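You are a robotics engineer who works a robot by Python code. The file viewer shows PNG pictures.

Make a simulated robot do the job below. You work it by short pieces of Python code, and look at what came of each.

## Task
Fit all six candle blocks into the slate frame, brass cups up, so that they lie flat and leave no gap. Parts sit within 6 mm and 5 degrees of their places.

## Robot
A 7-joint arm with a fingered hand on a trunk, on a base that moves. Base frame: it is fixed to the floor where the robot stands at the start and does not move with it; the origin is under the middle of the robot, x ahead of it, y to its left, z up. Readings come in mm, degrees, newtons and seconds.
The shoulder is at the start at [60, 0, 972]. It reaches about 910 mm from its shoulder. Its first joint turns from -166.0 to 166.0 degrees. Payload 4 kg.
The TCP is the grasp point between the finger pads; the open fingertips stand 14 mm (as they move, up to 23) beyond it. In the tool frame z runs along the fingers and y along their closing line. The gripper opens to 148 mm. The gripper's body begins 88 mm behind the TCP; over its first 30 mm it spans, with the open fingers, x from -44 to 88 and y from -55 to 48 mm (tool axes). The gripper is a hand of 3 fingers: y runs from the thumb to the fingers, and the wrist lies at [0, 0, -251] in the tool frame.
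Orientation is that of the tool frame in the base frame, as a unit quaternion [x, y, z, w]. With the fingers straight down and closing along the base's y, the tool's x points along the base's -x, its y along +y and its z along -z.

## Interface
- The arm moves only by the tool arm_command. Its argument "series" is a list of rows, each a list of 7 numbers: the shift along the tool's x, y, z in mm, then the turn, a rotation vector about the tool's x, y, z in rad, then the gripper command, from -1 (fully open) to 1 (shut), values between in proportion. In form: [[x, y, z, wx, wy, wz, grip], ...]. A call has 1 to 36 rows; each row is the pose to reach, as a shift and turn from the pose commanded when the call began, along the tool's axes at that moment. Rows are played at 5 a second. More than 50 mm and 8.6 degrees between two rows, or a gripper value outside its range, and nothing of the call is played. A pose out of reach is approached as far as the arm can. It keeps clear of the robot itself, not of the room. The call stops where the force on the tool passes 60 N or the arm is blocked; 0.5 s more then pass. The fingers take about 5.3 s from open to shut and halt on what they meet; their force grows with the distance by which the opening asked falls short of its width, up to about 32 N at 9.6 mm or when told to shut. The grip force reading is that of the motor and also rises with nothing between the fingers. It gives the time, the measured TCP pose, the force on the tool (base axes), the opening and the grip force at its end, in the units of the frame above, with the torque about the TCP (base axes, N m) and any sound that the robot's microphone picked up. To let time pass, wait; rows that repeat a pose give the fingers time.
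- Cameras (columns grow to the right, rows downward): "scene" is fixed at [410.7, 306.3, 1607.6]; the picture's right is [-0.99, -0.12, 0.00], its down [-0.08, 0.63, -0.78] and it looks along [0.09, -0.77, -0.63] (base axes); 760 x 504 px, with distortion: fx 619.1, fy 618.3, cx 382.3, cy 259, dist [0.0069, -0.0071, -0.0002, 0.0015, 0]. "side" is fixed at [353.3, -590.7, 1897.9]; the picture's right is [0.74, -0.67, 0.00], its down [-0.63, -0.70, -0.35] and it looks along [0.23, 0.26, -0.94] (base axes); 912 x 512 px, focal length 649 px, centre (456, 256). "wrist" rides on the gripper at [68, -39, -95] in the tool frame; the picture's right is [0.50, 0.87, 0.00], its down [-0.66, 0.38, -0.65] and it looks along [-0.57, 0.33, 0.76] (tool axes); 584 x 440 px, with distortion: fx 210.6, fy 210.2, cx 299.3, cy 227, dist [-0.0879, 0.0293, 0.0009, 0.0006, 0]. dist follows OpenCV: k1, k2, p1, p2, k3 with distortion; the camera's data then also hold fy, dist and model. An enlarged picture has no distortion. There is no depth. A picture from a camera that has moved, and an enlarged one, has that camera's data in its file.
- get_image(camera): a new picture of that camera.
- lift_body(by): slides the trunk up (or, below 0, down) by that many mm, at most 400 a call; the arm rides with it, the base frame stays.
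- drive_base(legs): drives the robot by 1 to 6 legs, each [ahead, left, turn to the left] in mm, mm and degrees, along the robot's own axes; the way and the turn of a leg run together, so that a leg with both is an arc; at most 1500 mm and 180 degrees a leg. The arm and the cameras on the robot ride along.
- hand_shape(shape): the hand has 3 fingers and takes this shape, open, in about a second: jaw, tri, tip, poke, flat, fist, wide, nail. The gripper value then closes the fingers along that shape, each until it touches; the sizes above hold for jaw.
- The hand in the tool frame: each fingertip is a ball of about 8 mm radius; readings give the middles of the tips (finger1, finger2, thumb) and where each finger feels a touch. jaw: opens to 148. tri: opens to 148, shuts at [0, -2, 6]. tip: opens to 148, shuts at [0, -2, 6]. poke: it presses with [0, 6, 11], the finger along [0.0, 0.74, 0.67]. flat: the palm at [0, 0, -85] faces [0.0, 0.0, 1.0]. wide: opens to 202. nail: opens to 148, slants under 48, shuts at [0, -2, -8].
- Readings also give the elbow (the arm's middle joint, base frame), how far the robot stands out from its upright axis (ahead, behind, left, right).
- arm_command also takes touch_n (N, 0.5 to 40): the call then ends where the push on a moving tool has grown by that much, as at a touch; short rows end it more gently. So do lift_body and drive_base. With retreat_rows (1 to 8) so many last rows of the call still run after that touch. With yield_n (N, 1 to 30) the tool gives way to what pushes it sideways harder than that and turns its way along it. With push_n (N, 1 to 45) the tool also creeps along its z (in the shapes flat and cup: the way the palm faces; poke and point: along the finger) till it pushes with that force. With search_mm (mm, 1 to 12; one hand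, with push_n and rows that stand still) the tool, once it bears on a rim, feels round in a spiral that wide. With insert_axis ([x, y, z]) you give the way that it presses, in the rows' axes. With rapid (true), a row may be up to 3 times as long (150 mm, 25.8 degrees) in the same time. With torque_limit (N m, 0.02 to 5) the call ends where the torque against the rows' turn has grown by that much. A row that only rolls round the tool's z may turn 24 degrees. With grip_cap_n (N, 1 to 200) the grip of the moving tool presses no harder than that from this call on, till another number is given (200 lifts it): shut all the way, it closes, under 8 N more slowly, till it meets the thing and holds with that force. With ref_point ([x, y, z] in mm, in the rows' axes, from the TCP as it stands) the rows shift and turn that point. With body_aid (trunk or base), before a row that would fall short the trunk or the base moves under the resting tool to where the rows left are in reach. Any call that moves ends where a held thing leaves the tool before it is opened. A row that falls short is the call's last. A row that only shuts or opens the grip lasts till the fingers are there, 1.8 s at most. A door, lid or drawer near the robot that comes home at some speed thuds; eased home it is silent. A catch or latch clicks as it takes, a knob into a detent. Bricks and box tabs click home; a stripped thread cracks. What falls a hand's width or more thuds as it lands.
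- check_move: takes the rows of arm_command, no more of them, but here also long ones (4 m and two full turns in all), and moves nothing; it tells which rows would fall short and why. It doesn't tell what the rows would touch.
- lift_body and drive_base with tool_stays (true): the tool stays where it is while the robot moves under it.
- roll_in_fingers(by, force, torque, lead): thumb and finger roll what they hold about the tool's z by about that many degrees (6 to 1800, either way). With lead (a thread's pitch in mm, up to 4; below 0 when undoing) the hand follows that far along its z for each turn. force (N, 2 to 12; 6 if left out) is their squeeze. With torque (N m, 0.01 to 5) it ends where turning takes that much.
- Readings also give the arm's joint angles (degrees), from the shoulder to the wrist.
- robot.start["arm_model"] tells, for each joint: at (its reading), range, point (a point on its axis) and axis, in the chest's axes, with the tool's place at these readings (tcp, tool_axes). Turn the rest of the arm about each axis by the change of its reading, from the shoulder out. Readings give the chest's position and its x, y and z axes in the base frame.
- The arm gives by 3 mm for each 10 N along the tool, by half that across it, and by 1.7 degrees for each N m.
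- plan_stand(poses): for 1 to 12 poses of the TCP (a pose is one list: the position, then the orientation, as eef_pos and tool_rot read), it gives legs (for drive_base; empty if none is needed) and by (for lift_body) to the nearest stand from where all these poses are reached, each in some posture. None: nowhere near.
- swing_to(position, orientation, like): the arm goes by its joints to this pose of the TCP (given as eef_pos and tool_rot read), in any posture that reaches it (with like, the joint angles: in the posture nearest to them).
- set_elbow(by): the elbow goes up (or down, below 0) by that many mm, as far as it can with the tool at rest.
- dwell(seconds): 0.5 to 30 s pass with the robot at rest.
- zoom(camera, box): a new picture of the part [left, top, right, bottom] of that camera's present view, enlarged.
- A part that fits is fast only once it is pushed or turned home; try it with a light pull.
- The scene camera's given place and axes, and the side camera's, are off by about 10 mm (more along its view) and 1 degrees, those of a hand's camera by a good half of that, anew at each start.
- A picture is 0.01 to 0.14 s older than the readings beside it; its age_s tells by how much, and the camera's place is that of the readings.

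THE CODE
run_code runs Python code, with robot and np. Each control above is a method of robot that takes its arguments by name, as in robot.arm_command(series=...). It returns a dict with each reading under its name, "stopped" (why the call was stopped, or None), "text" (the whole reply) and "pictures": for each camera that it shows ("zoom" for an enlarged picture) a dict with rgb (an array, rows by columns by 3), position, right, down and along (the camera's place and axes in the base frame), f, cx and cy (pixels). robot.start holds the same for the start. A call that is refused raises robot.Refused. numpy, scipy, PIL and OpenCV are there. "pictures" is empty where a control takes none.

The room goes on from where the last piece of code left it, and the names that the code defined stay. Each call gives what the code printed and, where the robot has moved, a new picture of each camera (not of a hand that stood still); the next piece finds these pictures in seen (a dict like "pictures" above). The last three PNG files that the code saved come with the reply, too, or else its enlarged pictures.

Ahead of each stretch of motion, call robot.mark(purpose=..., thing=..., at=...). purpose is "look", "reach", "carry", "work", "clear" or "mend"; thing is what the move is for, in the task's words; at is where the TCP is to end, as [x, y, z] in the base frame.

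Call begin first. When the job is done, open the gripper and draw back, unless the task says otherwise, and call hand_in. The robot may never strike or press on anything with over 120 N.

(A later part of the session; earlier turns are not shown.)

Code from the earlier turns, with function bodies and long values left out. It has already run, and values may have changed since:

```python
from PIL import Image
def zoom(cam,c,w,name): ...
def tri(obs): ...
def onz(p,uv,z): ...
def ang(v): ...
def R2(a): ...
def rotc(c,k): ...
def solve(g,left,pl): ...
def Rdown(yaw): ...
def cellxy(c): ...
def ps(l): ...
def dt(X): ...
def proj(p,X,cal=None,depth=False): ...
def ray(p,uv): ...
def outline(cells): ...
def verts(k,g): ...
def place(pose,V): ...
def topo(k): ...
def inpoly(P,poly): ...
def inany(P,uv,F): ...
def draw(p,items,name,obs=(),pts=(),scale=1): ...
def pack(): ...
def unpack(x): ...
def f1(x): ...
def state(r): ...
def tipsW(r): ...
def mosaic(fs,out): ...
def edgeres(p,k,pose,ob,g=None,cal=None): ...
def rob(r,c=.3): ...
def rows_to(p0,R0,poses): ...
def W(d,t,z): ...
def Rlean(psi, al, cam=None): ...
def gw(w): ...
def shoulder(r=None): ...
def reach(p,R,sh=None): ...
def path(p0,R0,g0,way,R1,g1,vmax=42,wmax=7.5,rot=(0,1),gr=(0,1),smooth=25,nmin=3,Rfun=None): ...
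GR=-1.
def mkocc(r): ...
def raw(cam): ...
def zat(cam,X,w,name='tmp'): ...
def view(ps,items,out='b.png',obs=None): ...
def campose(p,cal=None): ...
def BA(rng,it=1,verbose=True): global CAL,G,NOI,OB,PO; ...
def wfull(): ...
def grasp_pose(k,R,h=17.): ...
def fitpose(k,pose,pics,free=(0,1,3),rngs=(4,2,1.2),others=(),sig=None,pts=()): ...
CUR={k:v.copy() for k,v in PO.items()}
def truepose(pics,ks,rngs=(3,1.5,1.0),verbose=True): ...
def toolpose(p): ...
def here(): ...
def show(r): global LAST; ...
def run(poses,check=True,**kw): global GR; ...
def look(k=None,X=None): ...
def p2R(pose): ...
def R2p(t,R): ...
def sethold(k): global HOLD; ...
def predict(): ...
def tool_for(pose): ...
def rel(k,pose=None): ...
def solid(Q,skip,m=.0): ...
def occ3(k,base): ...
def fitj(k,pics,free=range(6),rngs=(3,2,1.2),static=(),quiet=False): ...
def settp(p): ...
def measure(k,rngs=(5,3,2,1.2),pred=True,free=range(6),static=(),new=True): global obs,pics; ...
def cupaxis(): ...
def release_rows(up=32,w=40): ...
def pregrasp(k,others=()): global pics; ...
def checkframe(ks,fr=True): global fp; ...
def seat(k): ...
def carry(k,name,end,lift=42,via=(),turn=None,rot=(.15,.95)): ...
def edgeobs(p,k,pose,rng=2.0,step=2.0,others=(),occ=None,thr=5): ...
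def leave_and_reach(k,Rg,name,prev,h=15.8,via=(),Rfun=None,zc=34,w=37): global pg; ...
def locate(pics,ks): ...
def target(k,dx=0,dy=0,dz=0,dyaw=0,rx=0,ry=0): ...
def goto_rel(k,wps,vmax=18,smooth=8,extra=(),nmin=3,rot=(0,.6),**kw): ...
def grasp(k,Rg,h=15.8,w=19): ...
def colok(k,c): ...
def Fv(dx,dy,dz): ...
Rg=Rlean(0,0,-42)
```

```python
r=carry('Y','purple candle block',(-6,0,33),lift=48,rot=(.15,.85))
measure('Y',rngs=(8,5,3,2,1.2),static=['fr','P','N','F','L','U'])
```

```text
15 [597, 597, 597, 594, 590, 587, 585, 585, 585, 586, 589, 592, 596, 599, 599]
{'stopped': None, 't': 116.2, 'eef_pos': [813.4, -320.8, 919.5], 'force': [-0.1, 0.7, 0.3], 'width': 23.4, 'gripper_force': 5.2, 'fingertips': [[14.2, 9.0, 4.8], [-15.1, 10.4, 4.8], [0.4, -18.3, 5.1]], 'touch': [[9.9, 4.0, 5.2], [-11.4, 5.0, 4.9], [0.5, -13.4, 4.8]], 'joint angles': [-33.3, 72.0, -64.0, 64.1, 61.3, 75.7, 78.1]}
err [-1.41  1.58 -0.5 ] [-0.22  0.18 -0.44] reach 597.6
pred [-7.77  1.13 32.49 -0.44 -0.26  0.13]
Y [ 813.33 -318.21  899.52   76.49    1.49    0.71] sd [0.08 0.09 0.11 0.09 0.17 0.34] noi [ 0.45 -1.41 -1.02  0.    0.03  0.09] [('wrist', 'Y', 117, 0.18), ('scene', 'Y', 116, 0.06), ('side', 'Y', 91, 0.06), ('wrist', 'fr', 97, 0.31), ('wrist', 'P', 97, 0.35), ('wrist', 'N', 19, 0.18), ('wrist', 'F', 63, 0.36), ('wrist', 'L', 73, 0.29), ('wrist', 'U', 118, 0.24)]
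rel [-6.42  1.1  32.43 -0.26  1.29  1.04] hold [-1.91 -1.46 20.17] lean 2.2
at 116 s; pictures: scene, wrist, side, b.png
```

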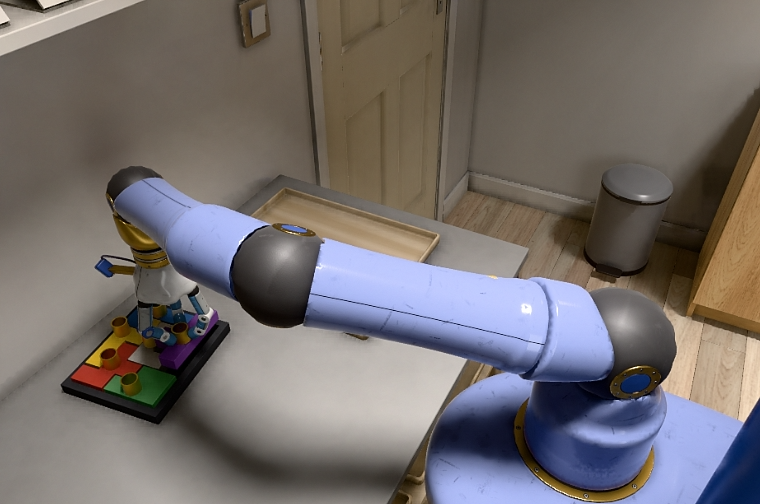

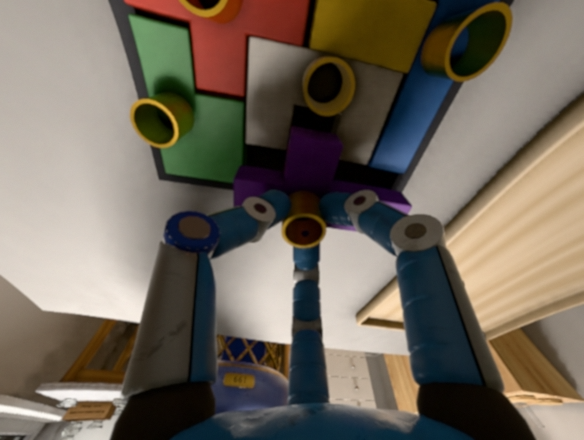

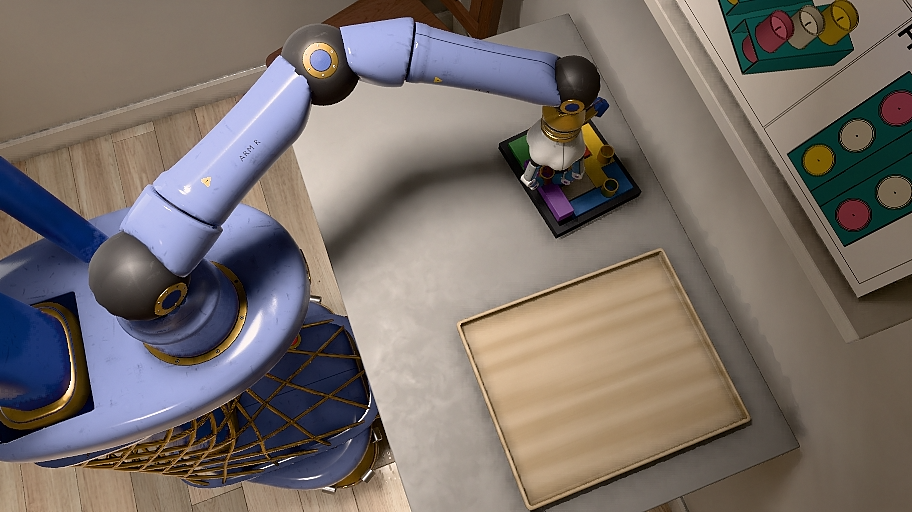

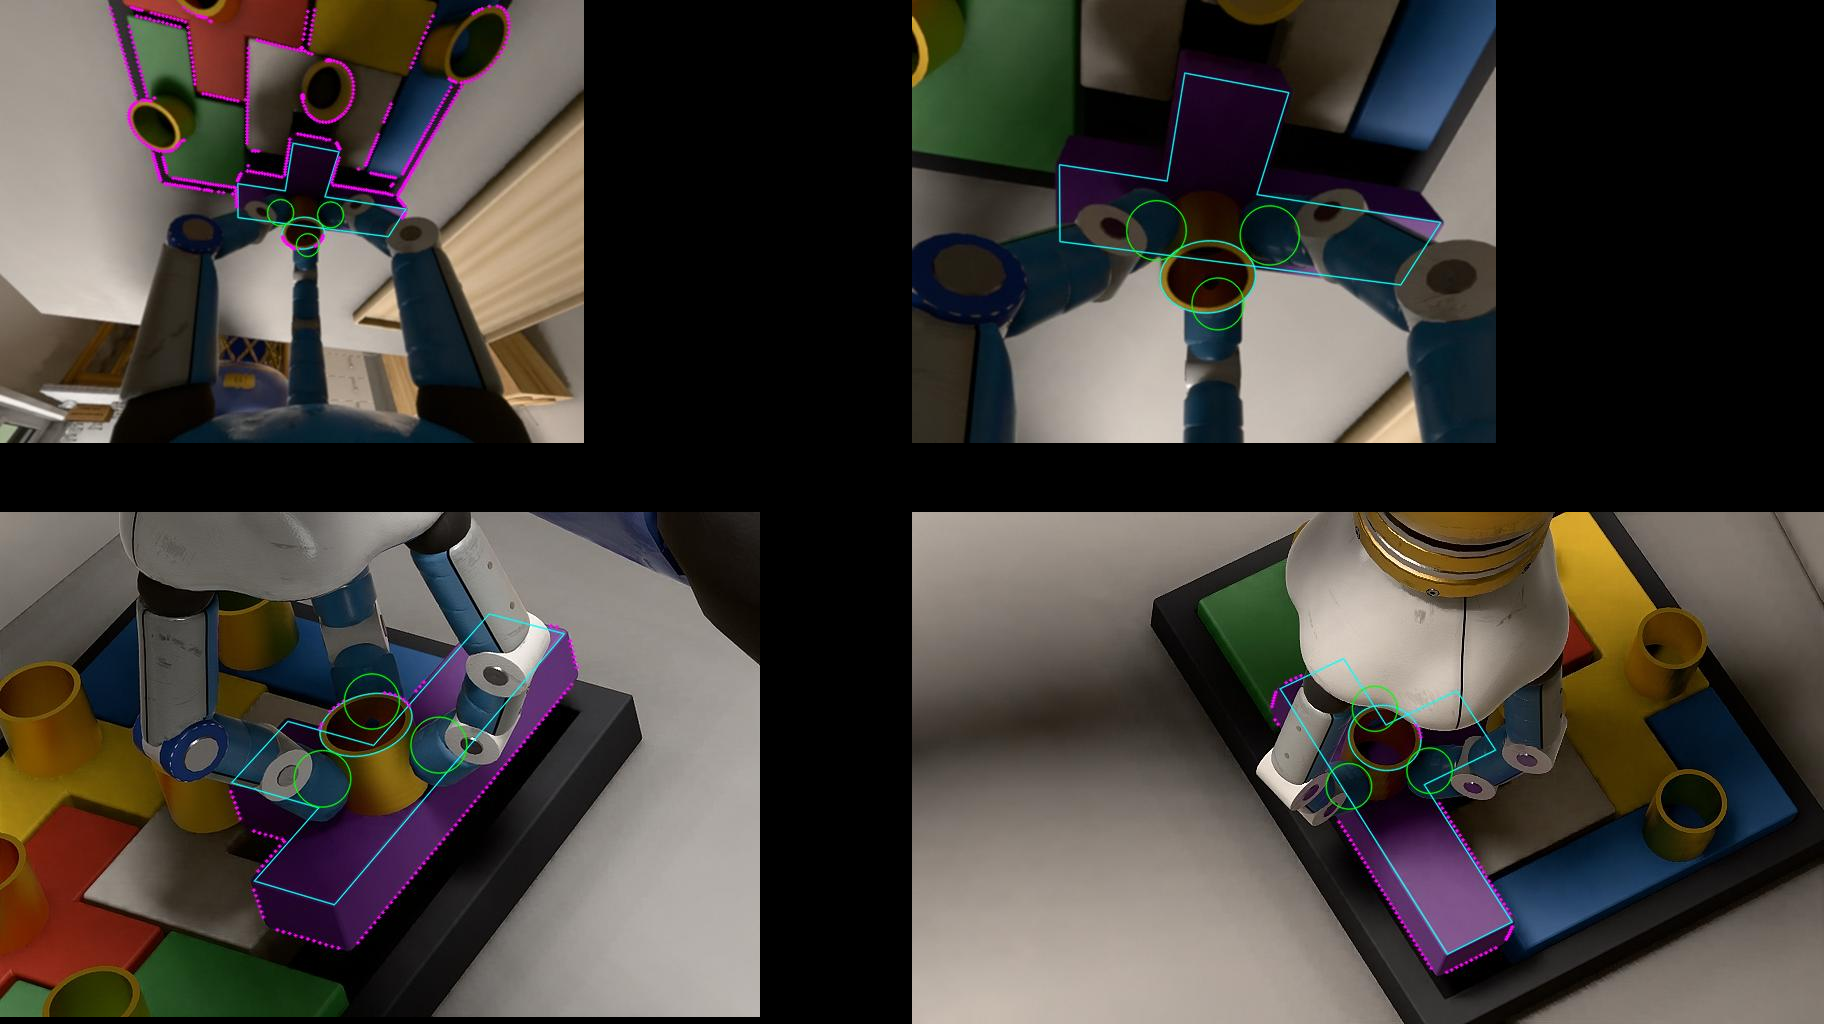

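```python
r=goto_rel('Y',[(-1,.2,25),(-1,.2,21.8)],vmax=5,smooth=2)
measure('Y',rngs=(3,2,1.2),static=['fr','P','N','F','L','U'])
```

```text
{'stopped': None, 't': 117.9, 'eef_pos': [818.4, -322.8, 908.6], 'force': [0.7, 0.4, -0.1], 'width': 24.1, 'gripper_force': 5.1, 'fingertips': [[14.2, 9.0, 4.8], [-16.7, 9.0, 5.6], [0.4, -18.3, 5.1]], 'touch': [[10.1, 3.9, 5.5], [-11.1, 5.0, 5.4], [0.3, -13.1, 4.7]], 'joint angles': [-33.4, 73.0, -63.6, 63.8, 61.7, 73.5, 78.1]}
err [ 0.14 -0.39 -0.3 ] [ 0.39 -0.16  0.16] reach 599.1
pred [-0.75 -0.   21.51  0.16  0.42 -0.07]
Y [ 819.54 -320.69  889.23   76.73   -1.34   -0.87] sd [0.08 0.08 0.12 0.09 0.17 0.3 ] noi [ 0.12 -0.6  -0.72 -0.06 -0.07  0.18] [('wrist', 'Y', 113, 0.21), ('scene', 'Y', 127, 0.07), ('side', 'Y', 85, 0.07), ('wrist', 'fr', 91, 0.26), ('wrist', 'P', 100, 0.29), ('wrist', 'N', 34, 0.55), ('wrist', 'F', 66, 0.49), ('wrist', 'L', 74, 0.29), ('wrist', 'U', 94, 0.23)]
rel [ 0.19  0.12 22.14 -0.02 -1.11 -1.15] hold [-1.73 -1.46 19.8 ] lean 0.4
at 118 s; pictures: scene, wrist, side, b.png
```

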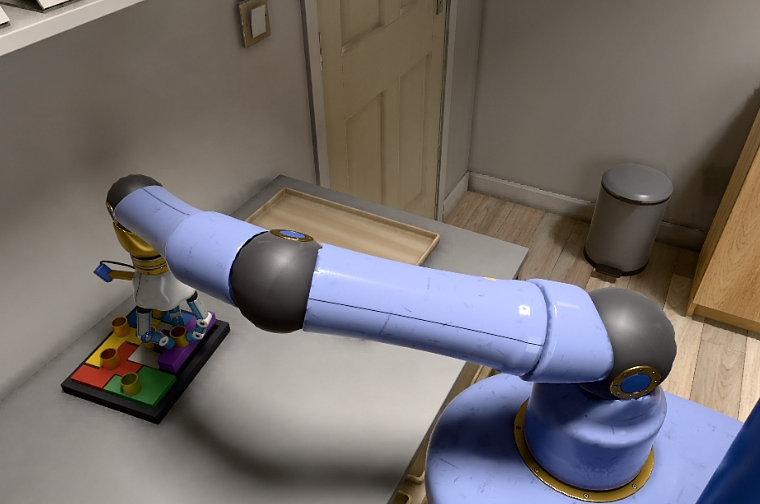

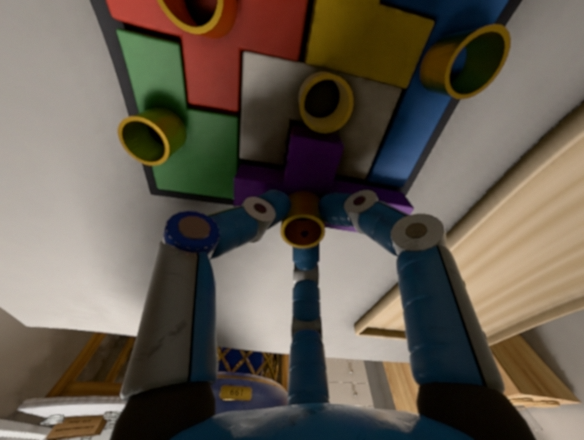

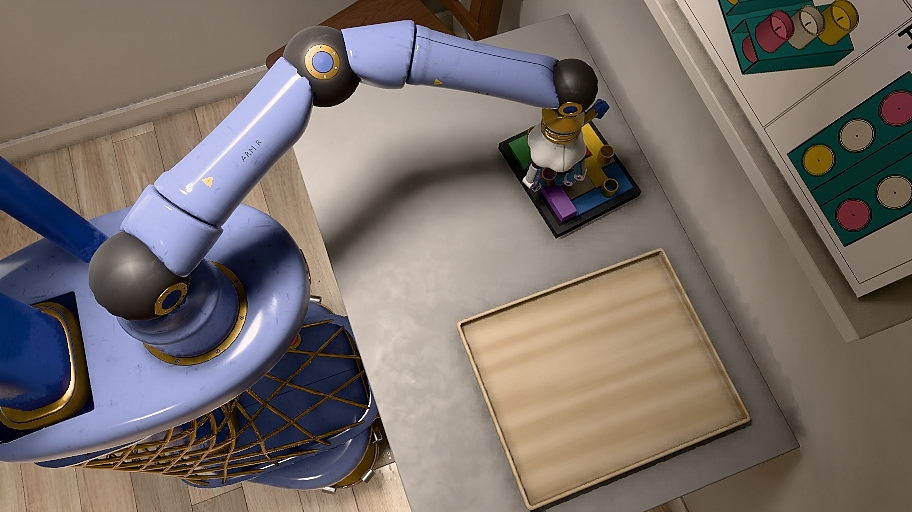

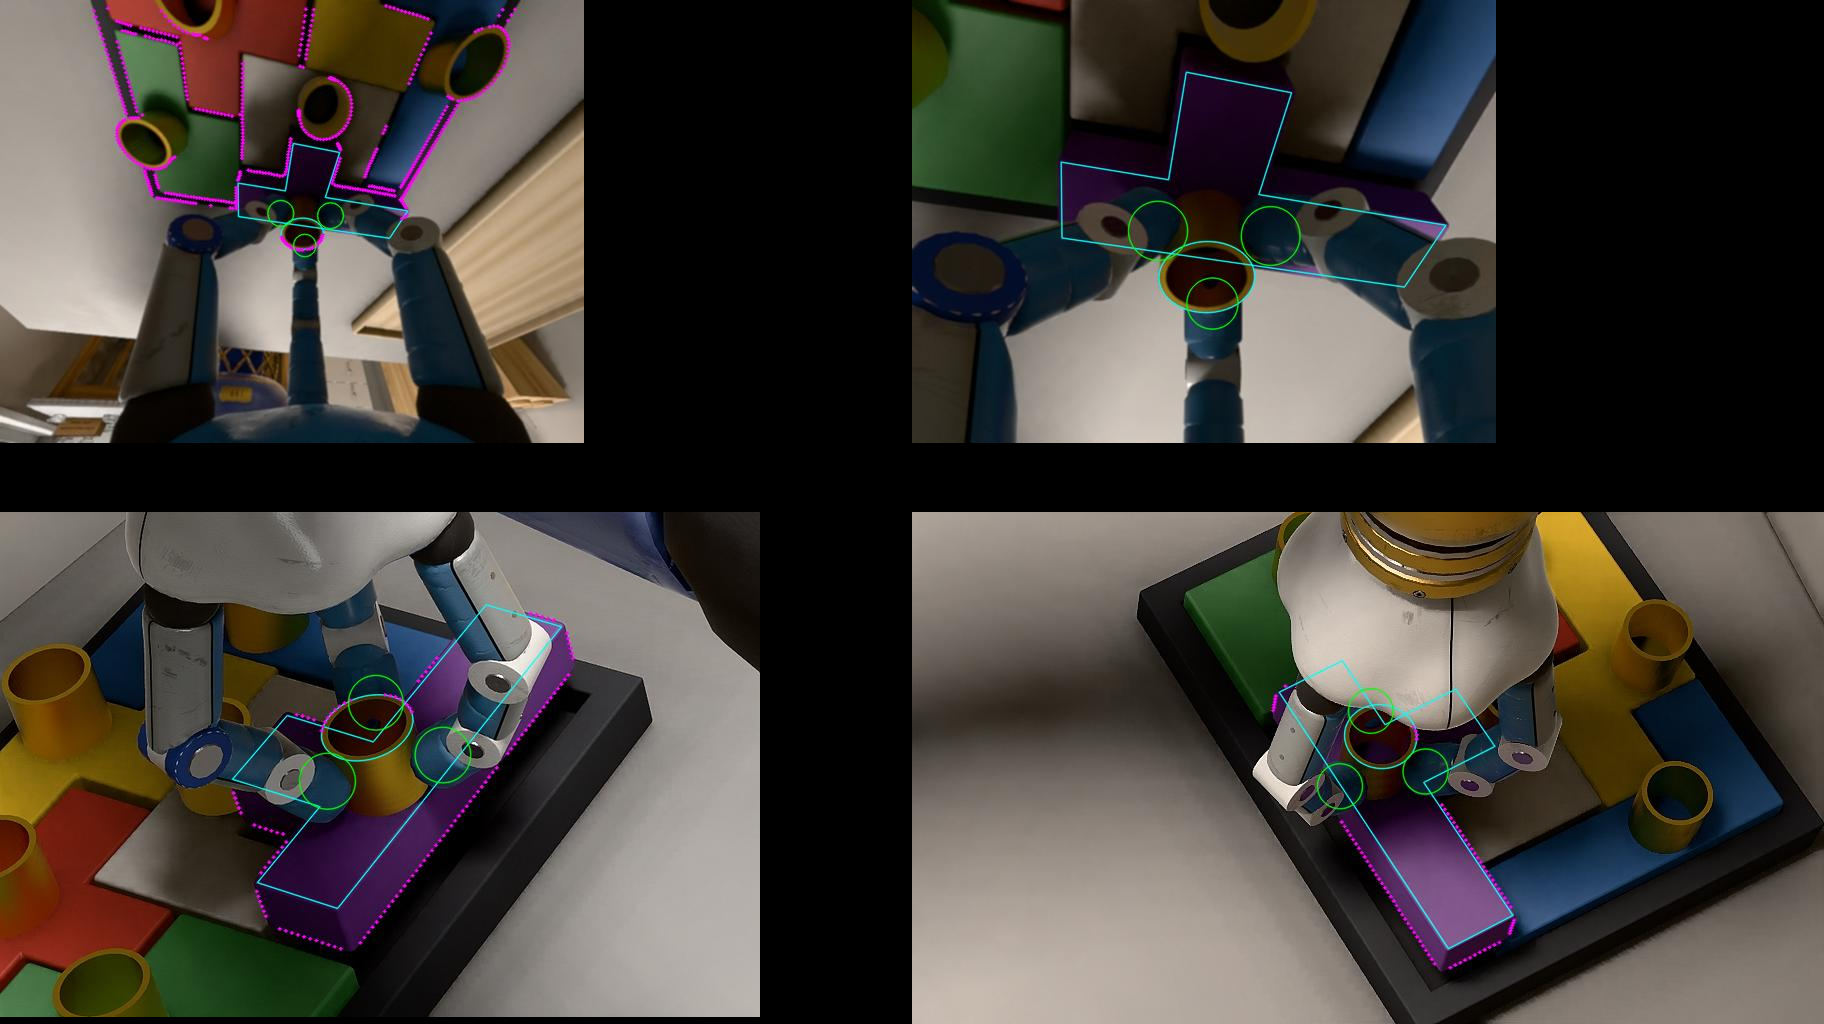

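```python
p,R=here()
ps_=[(p+Fv(*v),R,GR) for v in[(-.15,.45,-.8),(-.2,.5,-2.6),(-.2,.45,-5.5),(-.1,.35,-9),(0,.3,-12.5),(0,.25,-16),(0,.2,-18.5),(0,.2,-20.5),(0,.2,-22)]]
r=run(ps_,touch_n=3)
measure('Y',rngs=(3,2,1.2),static=['fr','P','N','F','L','U'])
```

```text
{'stopped': None, 't': 120.1, 'eef_pos': [819.4, -323.0, 887.0], 'force': [0.1, -0.4, -0.9], 'width': 23.5, 'gripper_force': 4.8, 'fingertips': [[14.2, 9.0, 4.8], [-16.7, 9.0, 5.6], [0.4, -18.3, 5.1]], 'touch': [[10.6, 3.9, 5.8], [-10.7, 5.2, 4.7], [-0.1, -13.0, 4.6]], 'joint angles': [-33.1, 74.6, -62.2, 64.0, 62.3, 71.4, 78.0]}
err [-2.11 -0.22 -1.5 ] [ 0.17 -0.09  0.27] reach 597.7
pred [-1.8  -0.32 -1.36  0.24 -0.92 -1.2 ]
Y [ 819.39 -319.83  867.57   76.79    0.1     0.04] sd [0.13 0.13 0.18 0.18 0.25 0.43] noi [-0.62 -0.35 -2.77  0.05 -0.02  0.26] [('wrist', 'Y', 33, 0.31), ('scene', 'Y', 42, 0.03), ('side', 'Y', 37, 0.03), ('wrist', 'fr', 83, 0.26), ('wrist', 'P', 89, 0.27), ('wrist', 'N', 24, 0.92), ('wrist', 'F', 60, 0.41), ('wrist', 'L', 70, 0.3), ('wrist', 'U', 88, 0.19)]
rel [-0.15  0.91  0.47  0.04  0.09  0.06] hold [-2.1  -1.52 19.77] lean 2.1
at 120 s; pictures: scene, wrist, side, b.png
```

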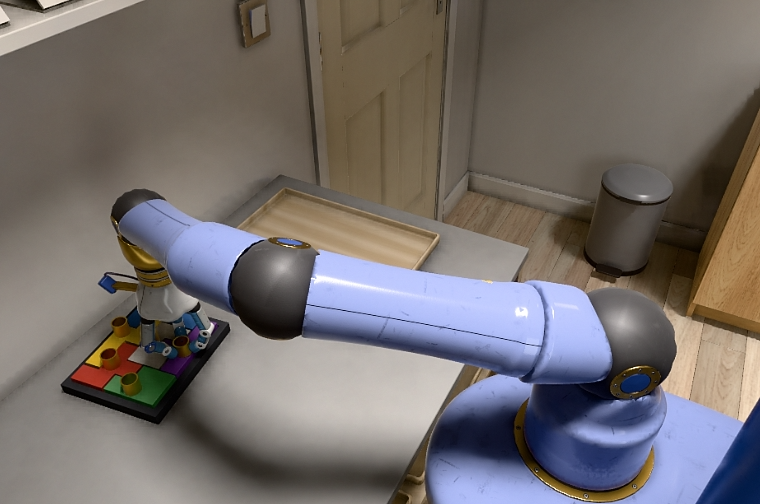

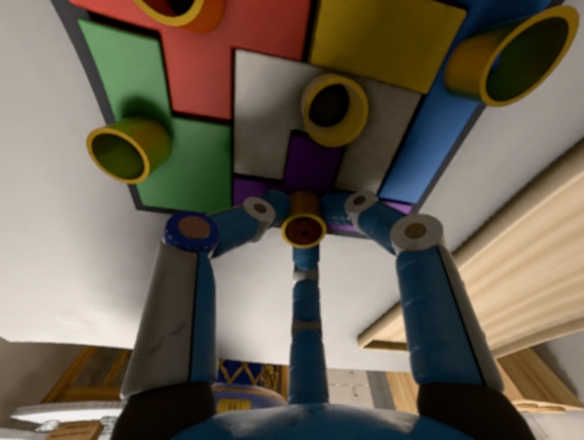

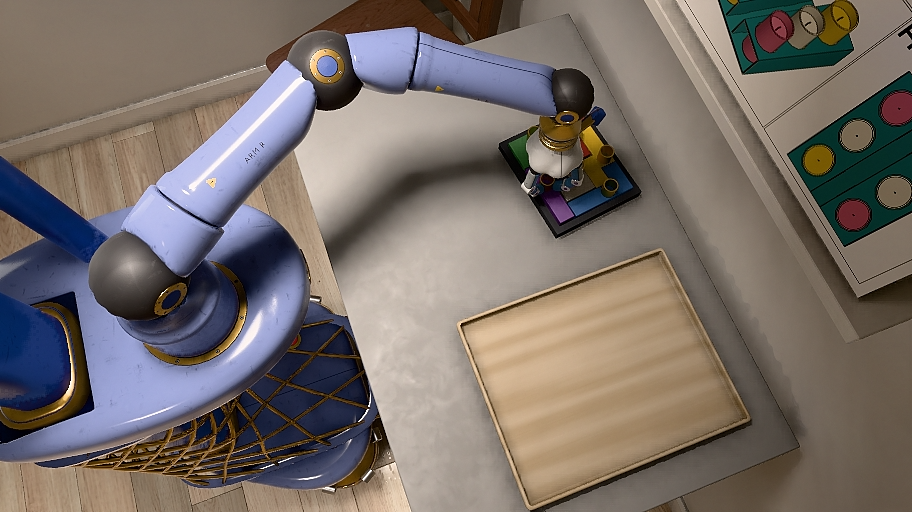

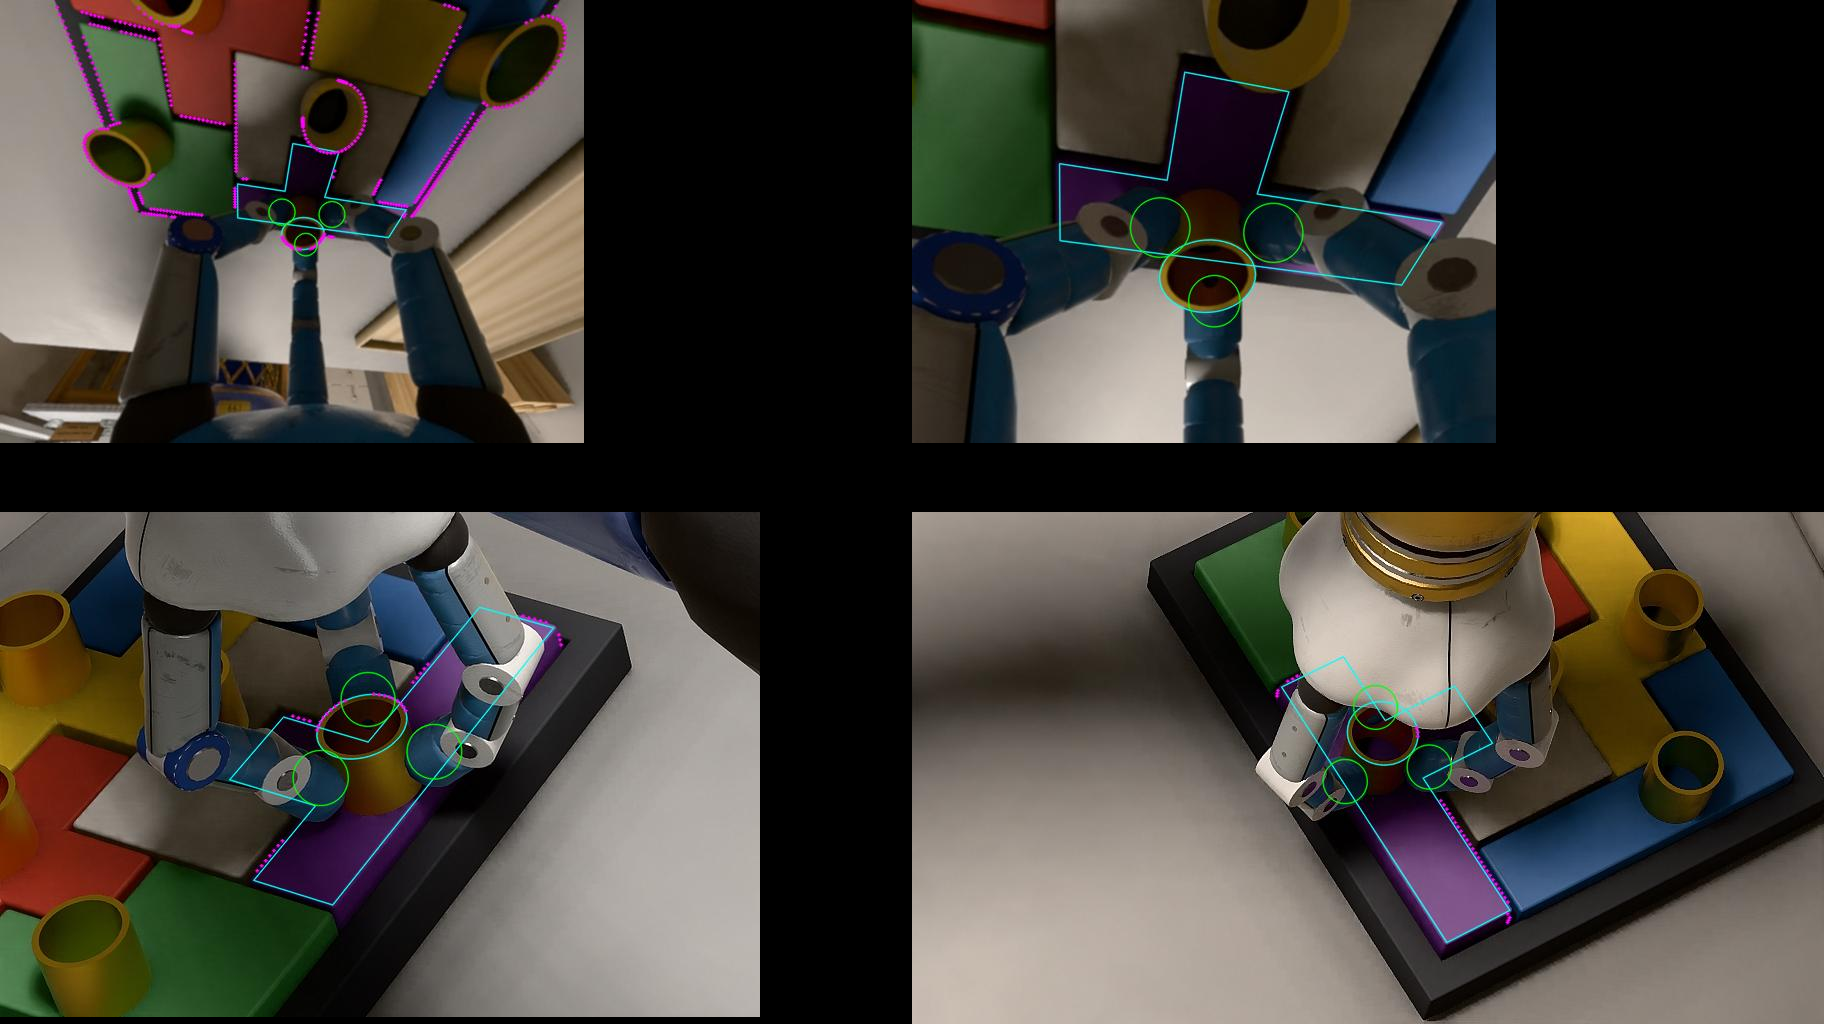

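```python
p,R=here();pe=W(710,-150,995)
robot.mark(purpose='clear',thing='purple candle block',at=pe.tolist())
ps_=[(p,R,gw(37))]+path(p,R,gw(37),[p+[0,0,48],pe],R,-1.,vmax=36,gr=(.2,.9),smooth=16)
r=run(ps_)
seat('Y');checkframe('PLNFUY')
for k in 'PLNFUY':
    keep=CUR[k].copy();fitj(k,fp,range(6),(1.5,1.0),quiet=True);print(k,'6dof',rel(k));CUR[k]=keep
for i,q in enumerate(fp): Image.fromarray(q['rgb']).save(f'/tmp/o/f{i}.jpg',quality=95)
mosaic(['/tmp/o/f0.jpg','/tmp/o/f1.jpg'],'c.png')
```

```text
{'stopped': None, 't': 123.8, 'eef_pos': [607.7, -396.9, 996.7], 'force': [-0.5, 0.7, -0.1], 'width': 142.3, 'gripper_force': 0.2, 'fingertips': [[70.8, 41.3, 6.6], [-70.7, 40.9, 6.3], [-0.2, -81.1, 6.3]], 'joint angles': [-40.8, 50.7, -75.6, 108.1, 54.7, 65.8, 45.8]}
err [-1.49 -2.03  0.61] [ 0.16 -0.09  0.17] reach 446.3
frame moved [ 0.02  0.05 -0.  ]
P [-1.01  0.97  0.    0.02  0.    0.  ]
L [ 0.81 -0.77  0.    0.    0.    0.  ]
N [ 0.89 -1.84  0.    0.09  0.    0.  ]
F [ 0.88  1.04  0.   -0.05  0.    0.  ]
U [ 1.77  0.59  0.   -0.04  0.    0.  ]
Y [ 0.02  0.83  0.   -0.19  0.    0.  ]
P 6dof [-0.98  0.97 -0.08  0.03 -0.01 -0.06]
L 6dof [ 0.69 -0.75  0.19  0.04  0.2  -0.07]
N 6dof [ 0.84 -1.83  0.12  0.04 -0.17 -0.24]
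F 6dof [ 0.89  1.04 -0.02 -0.06 -0.03 -0.  ]
U 6dof [ 1.79  0.59 -0.09 -0.09 -0.03  0.37]
Y 6dof [ 0.04  0.81 -0.05 -0.22 -0.06 -0.07]
at 124 s; pictures: scene, wrist, side, c.png
```

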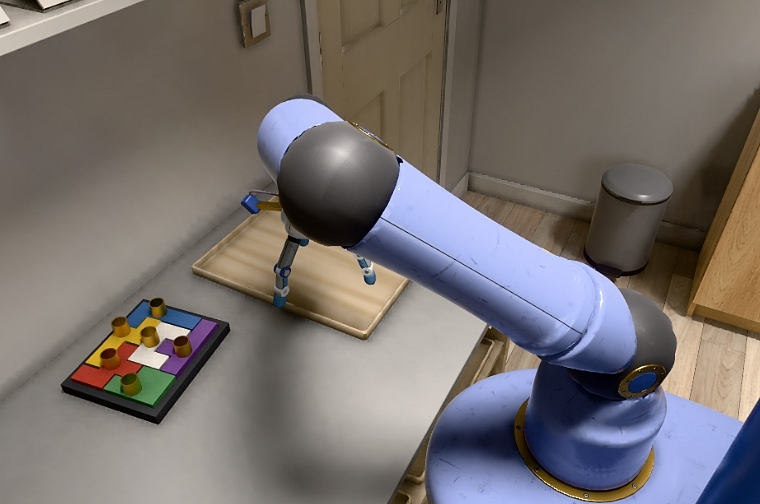

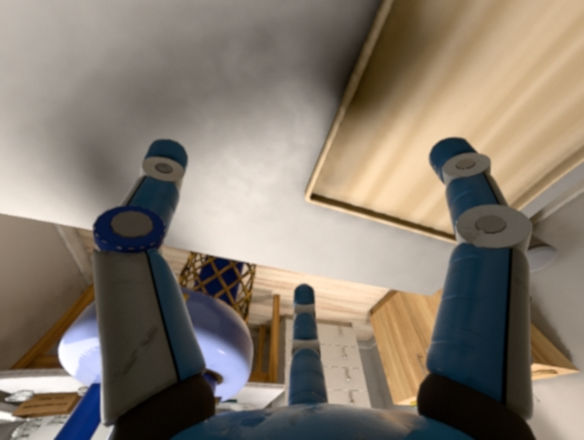

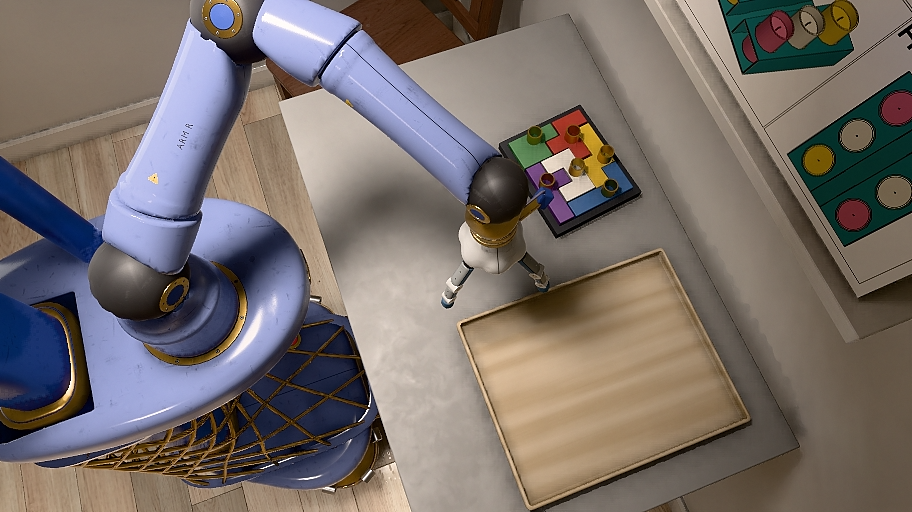

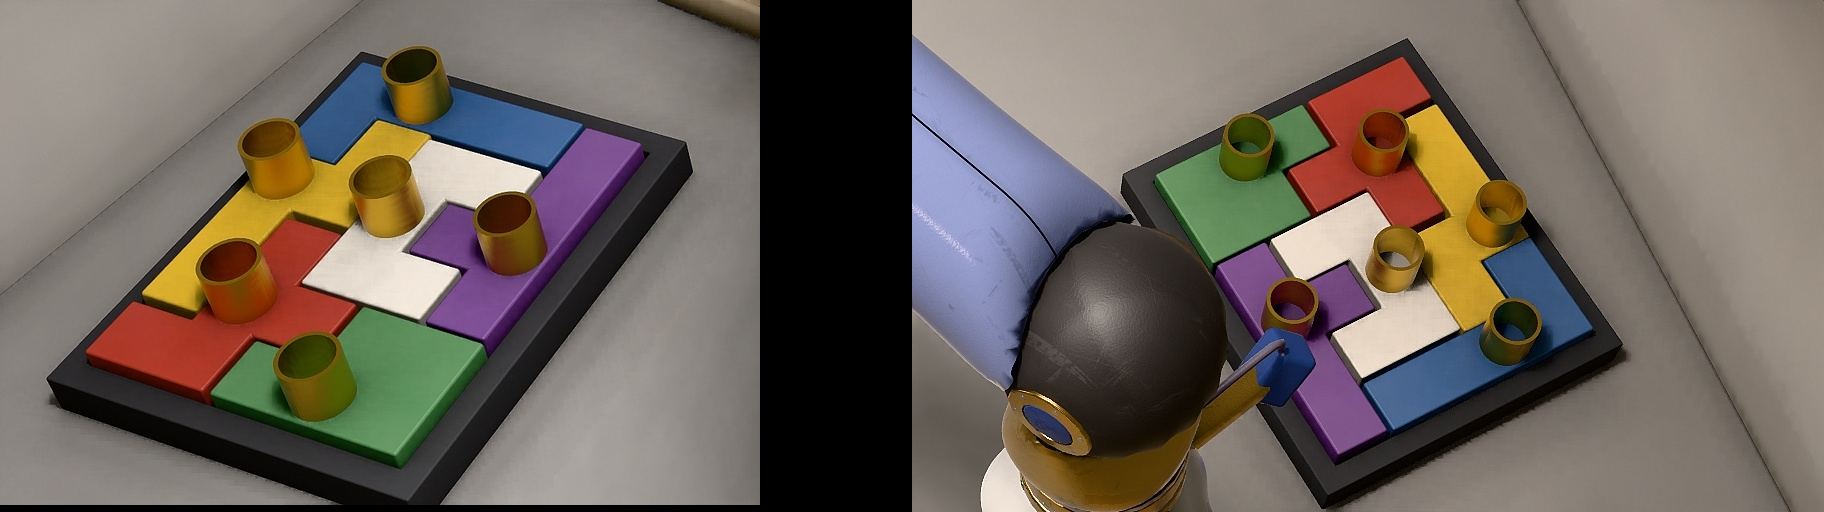

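Request:
hand_in()

```text
Handed in.
```

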